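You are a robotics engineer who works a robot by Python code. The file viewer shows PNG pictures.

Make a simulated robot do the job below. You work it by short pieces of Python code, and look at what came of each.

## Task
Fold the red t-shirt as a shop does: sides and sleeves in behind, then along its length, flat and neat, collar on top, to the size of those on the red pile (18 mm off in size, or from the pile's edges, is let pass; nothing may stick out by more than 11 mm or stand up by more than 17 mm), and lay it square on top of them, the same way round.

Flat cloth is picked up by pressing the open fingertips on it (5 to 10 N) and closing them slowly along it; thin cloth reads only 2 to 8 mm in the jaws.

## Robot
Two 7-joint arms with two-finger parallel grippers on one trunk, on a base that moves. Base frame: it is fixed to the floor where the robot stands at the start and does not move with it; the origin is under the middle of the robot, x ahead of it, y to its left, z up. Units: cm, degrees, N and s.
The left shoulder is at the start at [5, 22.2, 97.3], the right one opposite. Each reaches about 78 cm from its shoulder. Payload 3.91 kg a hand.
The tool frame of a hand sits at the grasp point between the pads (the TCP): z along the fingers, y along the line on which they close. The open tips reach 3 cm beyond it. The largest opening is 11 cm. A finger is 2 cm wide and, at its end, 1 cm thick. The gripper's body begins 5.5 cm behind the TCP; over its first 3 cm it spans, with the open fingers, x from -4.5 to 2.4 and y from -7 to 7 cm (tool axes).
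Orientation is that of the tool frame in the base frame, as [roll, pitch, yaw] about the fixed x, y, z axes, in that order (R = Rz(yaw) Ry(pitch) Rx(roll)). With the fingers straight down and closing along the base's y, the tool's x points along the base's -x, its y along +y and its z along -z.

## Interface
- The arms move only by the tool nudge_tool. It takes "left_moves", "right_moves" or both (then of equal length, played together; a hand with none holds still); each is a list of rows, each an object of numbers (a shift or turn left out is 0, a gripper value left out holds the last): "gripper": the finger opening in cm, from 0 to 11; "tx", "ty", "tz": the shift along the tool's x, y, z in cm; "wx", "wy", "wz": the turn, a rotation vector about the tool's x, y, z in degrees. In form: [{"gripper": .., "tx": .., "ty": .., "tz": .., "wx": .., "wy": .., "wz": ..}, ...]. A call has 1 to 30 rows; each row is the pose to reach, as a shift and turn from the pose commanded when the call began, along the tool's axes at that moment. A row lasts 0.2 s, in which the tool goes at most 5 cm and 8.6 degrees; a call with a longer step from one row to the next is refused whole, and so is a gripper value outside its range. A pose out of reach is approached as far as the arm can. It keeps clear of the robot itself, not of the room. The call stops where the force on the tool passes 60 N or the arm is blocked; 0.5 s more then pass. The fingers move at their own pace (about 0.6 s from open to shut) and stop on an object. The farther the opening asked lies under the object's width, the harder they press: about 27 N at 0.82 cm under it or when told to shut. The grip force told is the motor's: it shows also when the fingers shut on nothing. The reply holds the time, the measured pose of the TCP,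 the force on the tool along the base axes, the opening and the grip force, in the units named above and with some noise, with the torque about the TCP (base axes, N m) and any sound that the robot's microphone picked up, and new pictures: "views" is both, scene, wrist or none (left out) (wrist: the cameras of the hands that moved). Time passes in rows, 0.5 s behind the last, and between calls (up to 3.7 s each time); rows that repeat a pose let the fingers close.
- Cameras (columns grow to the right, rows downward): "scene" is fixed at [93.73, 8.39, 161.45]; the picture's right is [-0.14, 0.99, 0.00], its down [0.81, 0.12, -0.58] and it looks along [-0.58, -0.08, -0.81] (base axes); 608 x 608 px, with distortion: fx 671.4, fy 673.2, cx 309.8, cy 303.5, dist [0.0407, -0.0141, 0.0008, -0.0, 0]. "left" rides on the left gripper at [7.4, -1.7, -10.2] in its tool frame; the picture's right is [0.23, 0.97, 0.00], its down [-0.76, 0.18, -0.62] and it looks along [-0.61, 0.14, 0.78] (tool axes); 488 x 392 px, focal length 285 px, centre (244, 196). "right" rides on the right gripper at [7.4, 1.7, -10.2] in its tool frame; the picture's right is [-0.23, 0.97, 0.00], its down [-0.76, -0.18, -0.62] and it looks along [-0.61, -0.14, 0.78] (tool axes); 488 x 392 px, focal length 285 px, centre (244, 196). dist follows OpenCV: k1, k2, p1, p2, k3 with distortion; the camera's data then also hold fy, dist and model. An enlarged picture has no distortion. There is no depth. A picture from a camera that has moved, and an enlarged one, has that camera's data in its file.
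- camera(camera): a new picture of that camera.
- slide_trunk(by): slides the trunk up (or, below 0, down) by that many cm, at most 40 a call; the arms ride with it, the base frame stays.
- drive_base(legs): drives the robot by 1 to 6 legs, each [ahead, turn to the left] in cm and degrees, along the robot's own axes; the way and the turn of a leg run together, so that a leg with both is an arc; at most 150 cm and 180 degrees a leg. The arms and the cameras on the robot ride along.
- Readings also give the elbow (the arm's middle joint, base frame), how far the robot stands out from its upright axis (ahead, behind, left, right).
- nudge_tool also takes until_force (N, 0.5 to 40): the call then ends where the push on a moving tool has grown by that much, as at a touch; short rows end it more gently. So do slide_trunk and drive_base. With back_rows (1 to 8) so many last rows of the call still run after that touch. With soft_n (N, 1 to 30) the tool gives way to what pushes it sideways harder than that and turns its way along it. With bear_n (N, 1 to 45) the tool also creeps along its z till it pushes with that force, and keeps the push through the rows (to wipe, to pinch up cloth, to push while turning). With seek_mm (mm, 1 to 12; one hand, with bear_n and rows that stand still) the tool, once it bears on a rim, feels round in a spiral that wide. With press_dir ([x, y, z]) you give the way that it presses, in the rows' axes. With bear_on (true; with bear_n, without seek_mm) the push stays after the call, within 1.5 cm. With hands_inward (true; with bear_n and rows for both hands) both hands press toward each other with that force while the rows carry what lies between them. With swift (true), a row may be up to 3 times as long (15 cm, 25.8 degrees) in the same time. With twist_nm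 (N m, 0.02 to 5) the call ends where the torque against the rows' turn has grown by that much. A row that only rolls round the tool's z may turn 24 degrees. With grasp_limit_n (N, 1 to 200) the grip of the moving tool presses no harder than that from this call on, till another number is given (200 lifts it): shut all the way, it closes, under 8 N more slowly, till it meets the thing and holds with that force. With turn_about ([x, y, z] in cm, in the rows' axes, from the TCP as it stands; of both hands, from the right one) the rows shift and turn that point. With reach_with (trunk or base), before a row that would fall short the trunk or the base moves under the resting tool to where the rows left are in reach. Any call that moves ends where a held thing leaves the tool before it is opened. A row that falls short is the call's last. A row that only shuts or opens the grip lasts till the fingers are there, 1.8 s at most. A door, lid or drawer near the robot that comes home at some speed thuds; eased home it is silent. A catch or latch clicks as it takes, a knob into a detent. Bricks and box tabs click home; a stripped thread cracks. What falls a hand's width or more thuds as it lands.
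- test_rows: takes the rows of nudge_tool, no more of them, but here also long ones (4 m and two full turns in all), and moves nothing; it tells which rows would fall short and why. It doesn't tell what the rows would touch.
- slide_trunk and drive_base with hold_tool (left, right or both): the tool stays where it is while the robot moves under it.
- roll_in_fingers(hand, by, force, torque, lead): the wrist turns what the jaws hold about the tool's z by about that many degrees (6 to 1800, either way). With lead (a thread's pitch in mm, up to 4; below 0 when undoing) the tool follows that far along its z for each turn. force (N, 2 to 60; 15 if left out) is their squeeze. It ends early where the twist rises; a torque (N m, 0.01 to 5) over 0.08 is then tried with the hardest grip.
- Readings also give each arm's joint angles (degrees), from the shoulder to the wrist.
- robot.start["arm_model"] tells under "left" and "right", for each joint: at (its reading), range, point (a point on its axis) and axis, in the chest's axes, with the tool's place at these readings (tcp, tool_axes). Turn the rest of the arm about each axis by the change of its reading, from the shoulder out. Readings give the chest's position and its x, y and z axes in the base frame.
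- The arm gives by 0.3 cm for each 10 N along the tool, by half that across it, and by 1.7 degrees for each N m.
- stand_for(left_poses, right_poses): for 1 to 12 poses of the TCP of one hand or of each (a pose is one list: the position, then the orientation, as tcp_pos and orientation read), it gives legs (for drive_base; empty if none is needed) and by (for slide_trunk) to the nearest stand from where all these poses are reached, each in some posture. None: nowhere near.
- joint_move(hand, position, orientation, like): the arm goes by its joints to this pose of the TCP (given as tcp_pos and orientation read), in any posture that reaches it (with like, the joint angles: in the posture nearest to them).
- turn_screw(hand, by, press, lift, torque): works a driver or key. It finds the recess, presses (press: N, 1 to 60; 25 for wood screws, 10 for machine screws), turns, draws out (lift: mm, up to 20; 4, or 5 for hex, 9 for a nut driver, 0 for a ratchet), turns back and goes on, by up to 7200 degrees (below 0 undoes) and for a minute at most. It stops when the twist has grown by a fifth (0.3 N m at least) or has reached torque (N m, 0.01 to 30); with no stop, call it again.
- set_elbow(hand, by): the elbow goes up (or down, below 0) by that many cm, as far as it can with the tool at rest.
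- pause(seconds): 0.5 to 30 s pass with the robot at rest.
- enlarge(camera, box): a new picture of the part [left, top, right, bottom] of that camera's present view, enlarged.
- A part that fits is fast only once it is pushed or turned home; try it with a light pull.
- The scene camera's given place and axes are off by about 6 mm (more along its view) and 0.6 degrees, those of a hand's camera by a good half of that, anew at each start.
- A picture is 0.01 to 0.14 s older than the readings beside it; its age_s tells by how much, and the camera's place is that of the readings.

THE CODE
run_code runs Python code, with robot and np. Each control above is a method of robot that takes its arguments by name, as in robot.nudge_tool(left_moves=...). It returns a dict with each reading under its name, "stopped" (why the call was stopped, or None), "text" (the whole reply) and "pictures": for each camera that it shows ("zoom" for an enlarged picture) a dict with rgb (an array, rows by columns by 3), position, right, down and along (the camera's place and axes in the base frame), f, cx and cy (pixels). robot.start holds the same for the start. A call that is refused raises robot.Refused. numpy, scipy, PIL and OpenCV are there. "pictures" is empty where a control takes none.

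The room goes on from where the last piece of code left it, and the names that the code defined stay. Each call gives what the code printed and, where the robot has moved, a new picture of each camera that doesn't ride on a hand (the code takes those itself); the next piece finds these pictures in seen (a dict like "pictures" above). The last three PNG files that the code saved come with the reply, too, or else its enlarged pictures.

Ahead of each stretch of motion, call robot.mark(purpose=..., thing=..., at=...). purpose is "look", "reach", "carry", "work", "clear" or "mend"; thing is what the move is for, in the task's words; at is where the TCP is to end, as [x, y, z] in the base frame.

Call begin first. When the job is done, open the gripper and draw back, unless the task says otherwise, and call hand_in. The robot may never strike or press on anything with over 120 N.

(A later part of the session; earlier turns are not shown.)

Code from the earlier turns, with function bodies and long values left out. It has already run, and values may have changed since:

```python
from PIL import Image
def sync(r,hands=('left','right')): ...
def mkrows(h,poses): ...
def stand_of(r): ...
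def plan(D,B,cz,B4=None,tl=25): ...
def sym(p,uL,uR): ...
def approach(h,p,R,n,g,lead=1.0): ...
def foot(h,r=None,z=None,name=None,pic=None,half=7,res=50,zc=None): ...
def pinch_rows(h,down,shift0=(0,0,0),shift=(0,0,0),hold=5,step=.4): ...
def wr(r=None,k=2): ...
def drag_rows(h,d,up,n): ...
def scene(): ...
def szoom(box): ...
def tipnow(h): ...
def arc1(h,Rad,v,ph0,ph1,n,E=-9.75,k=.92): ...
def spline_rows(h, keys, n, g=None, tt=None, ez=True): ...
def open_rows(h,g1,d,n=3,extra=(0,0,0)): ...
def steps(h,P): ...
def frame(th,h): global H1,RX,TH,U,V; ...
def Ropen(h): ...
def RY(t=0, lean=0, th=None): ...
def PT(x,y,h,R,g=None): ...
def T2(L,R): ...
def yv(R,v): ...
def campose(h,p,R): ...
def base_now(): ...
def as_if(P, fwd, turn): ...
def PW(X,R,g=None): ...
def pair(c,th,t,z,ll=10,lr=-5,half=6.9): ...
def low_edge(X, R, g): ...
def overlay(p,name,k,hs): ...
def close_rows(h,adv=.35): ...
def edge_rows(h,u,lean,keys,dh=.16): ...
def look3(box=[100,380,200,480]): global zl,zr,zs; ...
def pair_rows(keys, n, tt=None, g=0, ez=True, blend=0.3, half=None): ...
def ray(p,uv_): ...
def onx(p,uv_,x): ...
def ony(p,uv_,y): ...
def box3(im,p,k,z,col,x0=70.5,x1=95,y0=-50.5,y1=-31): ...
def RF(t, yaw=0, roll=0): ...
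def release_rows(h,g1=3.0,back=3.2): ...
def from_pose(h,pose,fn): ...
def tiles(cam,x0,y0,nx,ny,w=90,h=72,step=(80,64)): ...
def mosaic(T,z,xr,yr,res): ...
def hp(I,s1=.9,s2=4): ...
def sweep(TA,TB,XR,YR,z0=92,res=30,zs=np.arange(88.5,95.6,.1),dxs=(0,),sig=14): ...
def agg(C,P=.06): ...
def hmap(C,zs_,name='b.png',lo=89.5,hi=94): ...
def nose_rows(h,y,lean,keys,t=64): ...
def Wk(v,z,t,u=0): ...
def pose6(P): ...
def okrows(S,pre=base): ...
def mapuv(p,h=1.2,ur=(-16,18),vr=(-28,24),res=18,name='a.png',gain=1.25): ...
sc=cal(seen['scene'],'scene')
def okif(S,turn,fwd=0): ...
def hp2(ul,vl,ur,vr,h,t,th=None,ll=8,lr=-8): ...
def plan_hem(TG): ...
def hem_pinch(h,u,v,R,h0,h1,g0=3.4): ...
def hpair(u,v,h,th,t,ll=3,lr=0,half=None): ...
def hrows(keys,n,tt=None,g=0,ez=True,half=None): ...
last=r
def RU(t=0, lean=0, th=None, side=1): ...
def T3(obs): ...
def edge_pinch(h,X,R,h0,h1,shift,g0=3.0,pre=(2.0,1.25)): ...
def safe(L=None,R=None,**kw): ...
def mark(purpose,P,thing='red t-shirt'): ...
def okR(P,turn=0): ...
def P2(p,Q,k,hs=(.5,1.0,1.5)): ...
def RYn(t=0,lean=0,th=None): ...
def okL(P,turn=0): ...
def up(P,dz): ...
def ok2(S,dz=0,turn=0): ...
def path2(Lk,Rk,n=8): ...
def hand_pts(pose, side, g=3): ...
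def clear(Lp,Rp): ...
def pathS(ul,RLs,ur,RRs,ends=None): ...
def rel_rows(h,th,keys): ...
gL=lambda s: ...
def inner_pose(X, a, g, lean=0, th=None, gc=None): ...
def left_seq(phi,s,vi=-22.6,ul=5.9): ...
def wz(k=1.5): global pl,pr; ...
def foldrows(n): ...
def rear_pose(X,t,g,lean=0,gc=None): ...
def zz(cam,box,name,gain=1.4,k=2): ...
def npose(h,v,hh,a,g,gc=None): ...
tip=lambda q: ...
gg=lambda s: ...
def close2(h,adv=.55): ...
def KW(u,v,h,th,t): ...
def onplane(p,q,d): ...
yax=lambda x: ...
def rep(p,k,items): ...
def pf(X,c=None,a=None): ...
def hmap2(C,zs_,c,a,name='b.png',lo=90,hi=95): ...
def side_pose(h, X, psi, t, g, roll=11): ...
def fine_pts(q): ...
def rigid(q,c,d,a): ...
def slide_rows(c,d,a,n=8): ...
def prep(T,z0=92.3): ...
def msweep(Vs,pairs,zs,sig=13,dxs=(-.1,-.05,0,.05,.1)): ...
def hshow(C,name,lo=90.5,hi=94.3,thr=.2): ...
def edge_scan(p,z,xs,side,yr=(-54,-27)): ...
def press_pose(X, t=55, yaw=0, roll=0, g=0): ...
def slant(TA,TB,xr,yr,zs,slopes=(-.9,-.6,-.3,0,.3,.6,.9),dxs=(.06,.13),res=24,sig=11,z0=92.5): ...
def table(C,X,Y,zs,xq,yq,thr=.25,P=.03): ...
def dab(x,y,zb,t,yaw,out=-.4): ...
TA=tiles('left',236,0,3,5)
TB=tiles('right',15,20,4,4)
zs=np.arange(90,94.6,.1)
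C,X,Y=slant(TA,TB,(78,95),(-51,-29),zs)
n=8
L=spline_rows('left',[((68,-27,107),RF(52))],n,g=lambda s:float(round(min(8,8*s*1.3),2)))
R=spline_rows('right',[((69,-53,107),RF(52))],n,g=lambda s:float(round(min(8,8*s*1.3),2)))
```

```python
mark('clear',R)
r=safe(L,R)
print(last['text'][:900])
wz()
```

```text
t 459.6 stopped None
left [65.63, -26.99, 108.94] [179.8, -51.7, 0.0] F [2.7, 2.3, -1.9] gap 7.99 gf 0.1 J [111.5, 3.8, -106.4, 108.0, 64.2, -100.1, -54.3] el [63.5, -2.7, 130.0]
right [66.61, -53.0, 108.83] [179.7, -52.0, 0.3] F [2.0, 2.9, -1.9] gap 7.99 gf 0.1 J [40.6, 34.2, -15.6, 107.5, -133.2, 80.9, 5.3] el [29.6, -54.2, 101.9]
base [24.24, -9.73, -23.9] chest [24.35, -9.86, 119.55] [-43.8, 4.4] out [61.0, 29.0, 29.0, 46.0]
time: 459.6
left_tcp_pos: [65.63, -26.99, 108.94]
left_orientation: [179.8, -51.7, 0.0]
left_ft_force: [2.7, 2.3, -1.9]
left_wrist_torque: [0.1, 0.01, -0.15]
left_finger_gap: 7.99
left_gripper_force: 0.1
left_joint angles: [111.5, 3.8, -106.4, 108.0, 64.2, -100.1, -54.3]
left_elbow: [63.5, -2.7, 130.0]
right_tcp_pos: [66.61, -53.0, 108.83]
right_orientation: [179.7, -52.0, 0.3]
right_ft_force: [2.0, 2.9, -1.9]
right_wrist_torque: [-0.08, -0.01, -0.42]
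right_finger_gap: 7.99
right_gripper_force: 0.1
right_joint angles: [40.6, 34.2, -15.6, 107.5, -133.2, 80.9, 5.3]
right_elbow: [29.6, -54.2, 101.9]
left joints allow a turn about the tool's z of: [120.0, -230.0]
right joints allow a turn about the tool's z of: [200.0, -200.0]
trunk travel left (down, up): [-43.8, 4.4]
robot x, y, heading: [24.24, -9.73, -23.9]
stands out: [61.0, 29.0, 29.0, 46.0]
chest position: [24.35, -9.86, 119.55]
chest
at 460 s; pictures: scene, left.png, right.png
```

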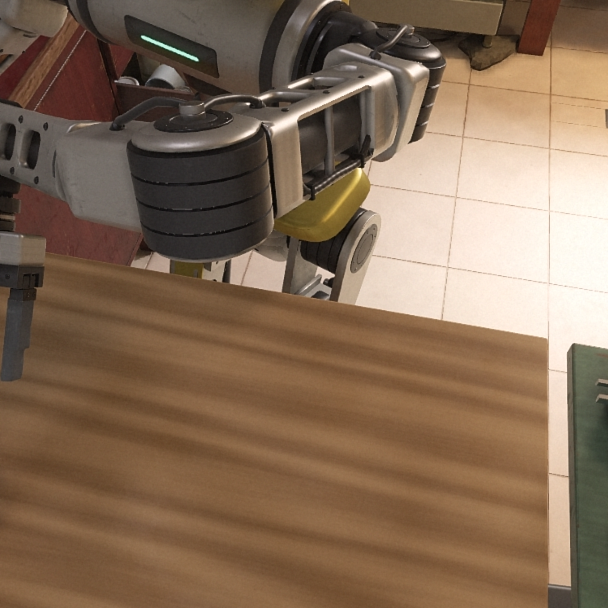

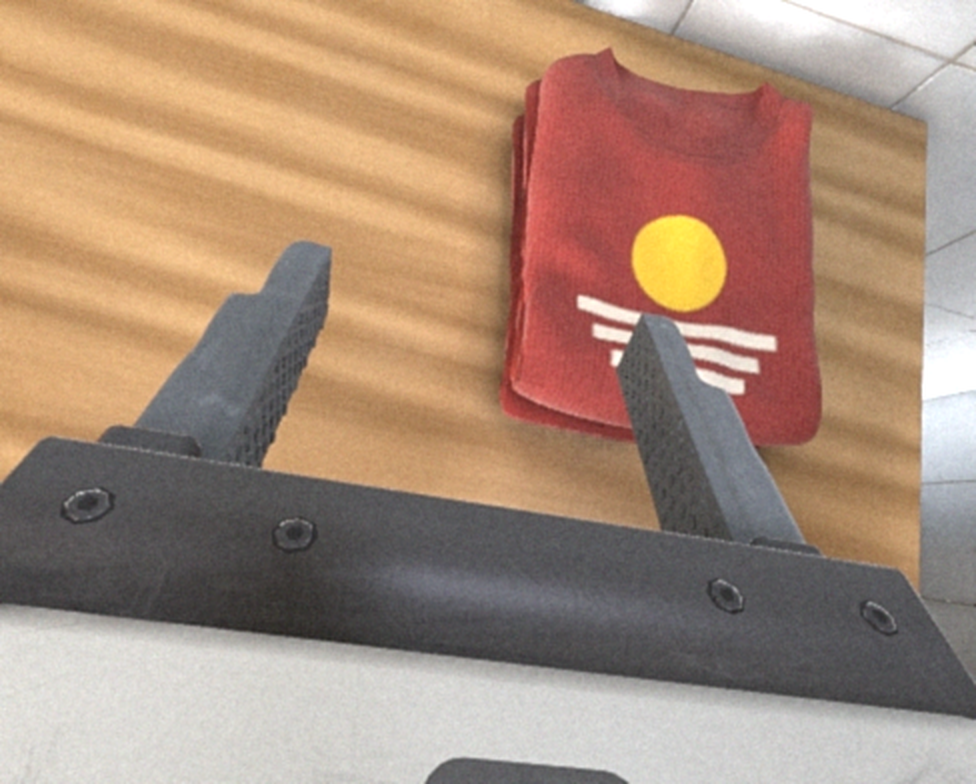

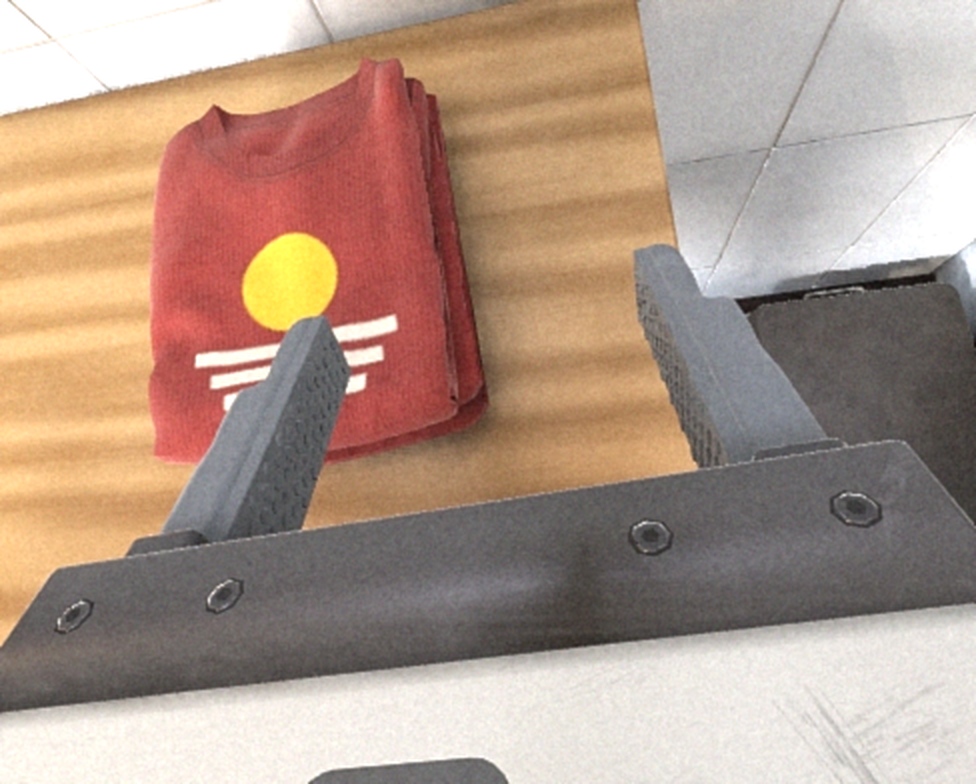

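```python
TA=tiles('left',240,12,2,4,step=(84,50));TB=tiles('right',70,20,2,4,step=(88,50))
zs=np.arange(90,94.6,.1)
C,X,Y=slant(TA,TB,(70,95),(-51,-29),zs)
Hh,cf=table(C,X,Y,zs,np.arange(94,70,-1.5),np.arange(-30.5,-50,-1.25))
xs=[72,75,78,82,86,90,92]
print('left edge, from right cam z92 ',edge_scan(TB,92.0,xs,'L'))
print('right edge, from left cam z92',edge_scan(TA,92.0,xs,'R'))
Image.fromarray(np.clip(np.hstack([mosaic(TA,92.3,(66,98),(-54,-26),20),mosaic(TB,92.3,(66,98),(-54,-26),20)])*1.4,0,255).astype(np.uint8)).save('m.png')
a=robot.enlarge(camera='left',box=[220,10,440,230])['pictures']['zoom']['rgb'];b=robot.enlarge(camera='right',box=[50,20,270,240])['pictures']['zoom']['rgb']
Image.fromarray(np.clip(np.hstack([a,b])*1.4,0,255).astype(np.uint8)).resize((int(2*a.shape[1]*1.6),int(a.shape[0]*1.6)),Image.LANCZOS).save('ab.png')
```

```text
y:  -30.5 -31.8 -33.0 -34.2 -35.5 -36.8 -38.0 -39.2 -40.5 -41.8 -43.0 -44.2 -45.5 -46.8 -48.0 -49.2
 94.0     .  90.6  90.2  90.6     .     .     .     .     .     .     .     .     .     .     .     .
 92.5     .     .     .     .  91.2     .     .     .     .     .     .  90.2  91.6     .  90.5     .
 91.0     .     .     .     .  90.0     .  90.4  90.6     .     .  90.3     .  93.0     .  90.5  90.0
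 89.5  90.0  90.6  90.0  90.0  90.0  90.7  90.4     .  91.2  91.2  91.7     .  93.5  91.8  91.8  90.2
 88.0  90.1  90.1  90.8  91.5  91.1  92.4  92.4     .  91.6  91.3  91.7  91.9  91.9  92.1     .  90.3
 86.5     .  90.2  90.9  92.2  92.5  92.2  92.5  92.9  91.8  91.8  91.3     .  92.0  92.2  90.1  90.8
 85.0     .  91.3  90.0  91.0  91.6  92.2  92.2  92.4  92.5  91.2  91.7  92.2  92.1  92.3  90.2  90.9
 83.5     .  90.9  90.8  92.5  92.3  92.2  92.2  92.3  92.5  92.5  92.3  92.3  90.6  92.3  91.5  91.0
 82.0  90.6  90.8  92.3  92.4  92.2  92.1  91.8  92.2  92.7  92.4  92.3  92.3  92.4  92.4  91.5  91.1
 80.5  90.2  90.8  92.5  92.3  92.1  92.1     .     .     .  91.9  92.1  92.3  92.4  92.4  92.6  90.5
 79.0  90.2     .  92.5  92.4  92.1  92.0     .     .     .     .  92.0  92.1  92.1  92.2  92.5  90.9
 77.5     .  92.1  92.1     .  92.1  92.0  91.9     .     .  92.0  92.0  92.1  92.1  92.2  91.4  91.0
 76.0  90.8     .     .  92.2  92.1  91.9  91.9  92.4     .     .  91.5  92.1  92.1  92.3  92.7  90.5
 74.5  91.4     .  92.6  92.4  92.3  91.9     .  94.5  94.5     .  91.6  92.1  92.1  92.4  92.7  91.0
 73.0  91.4  92.6  92.8  92.7  92.7  92.6     .     .     .     .     .  92.3     .  92.4  92.8  91.0
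 71.5     .     .  92.8  92.7     .     .     .     .     .     .     .  92.4  92.5  92.6  92.5     .
left edge, from right cam z92  [-31.2, -30.8, -30.8, -30.9, -31.1, -31.8, -33.2]
right edge, from left cam z92 [-49.5, -49.2, -48.9, -48.8, -48.6, -48.6, -48.8]
at 460 s; pictures: m.png, ab.png
```

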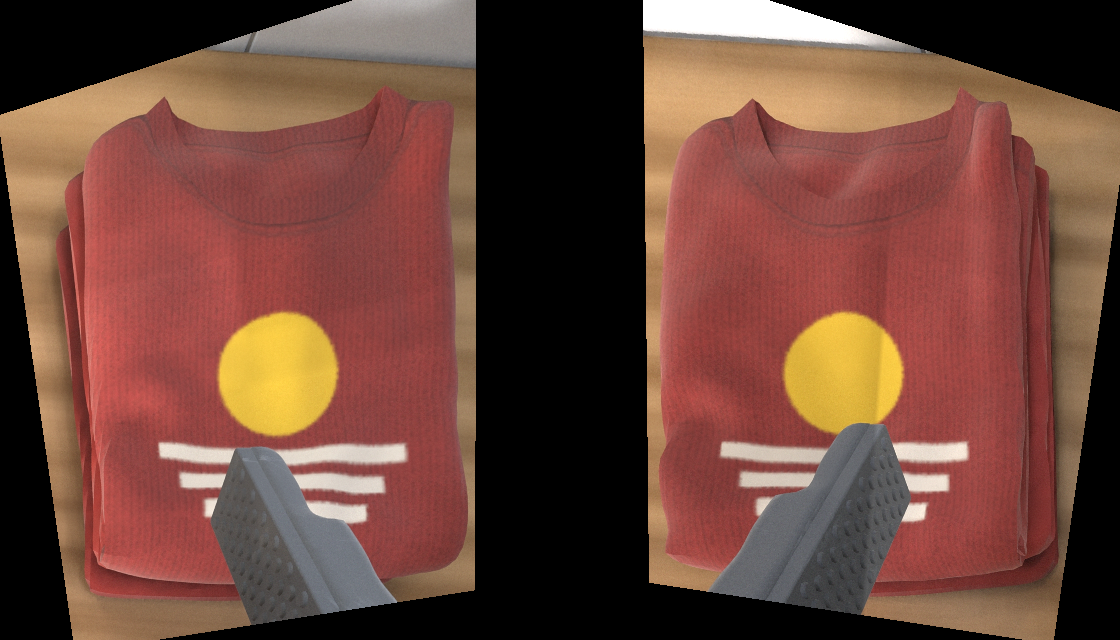

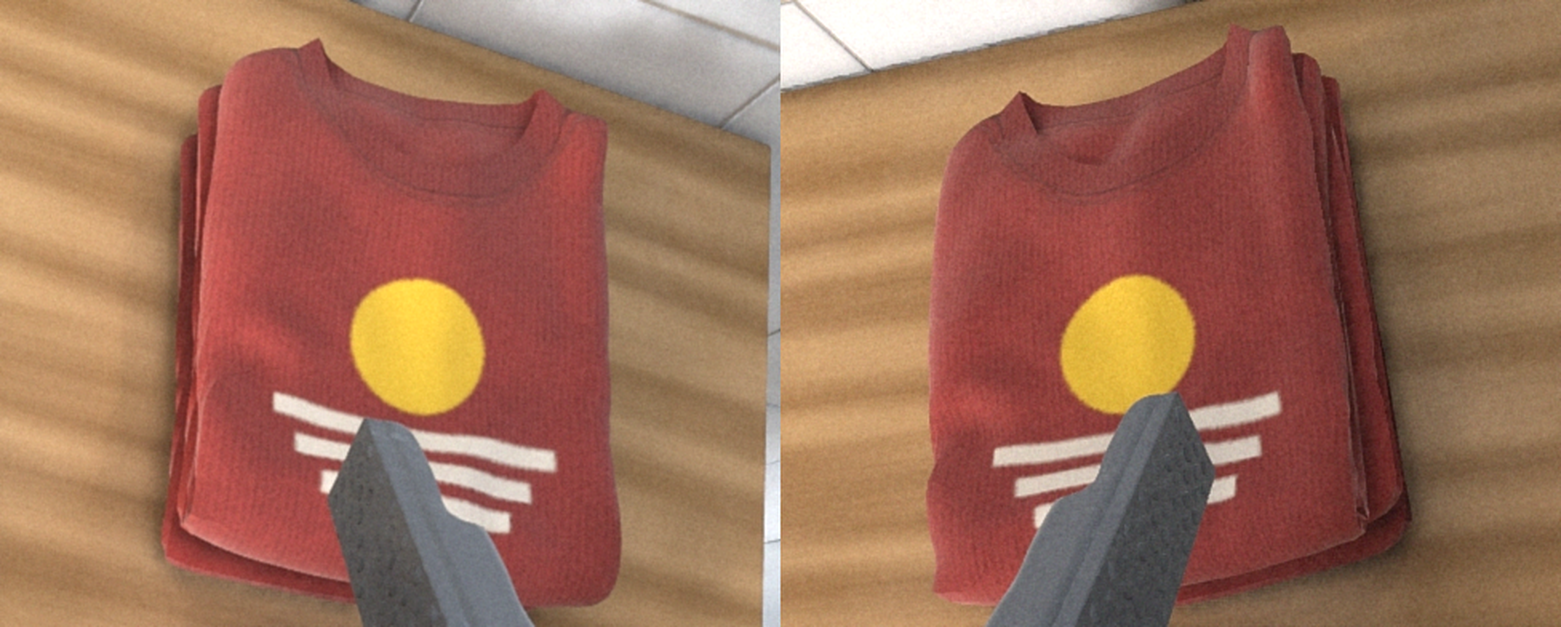

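Request:
hand_in()

```text
Handed in.
```

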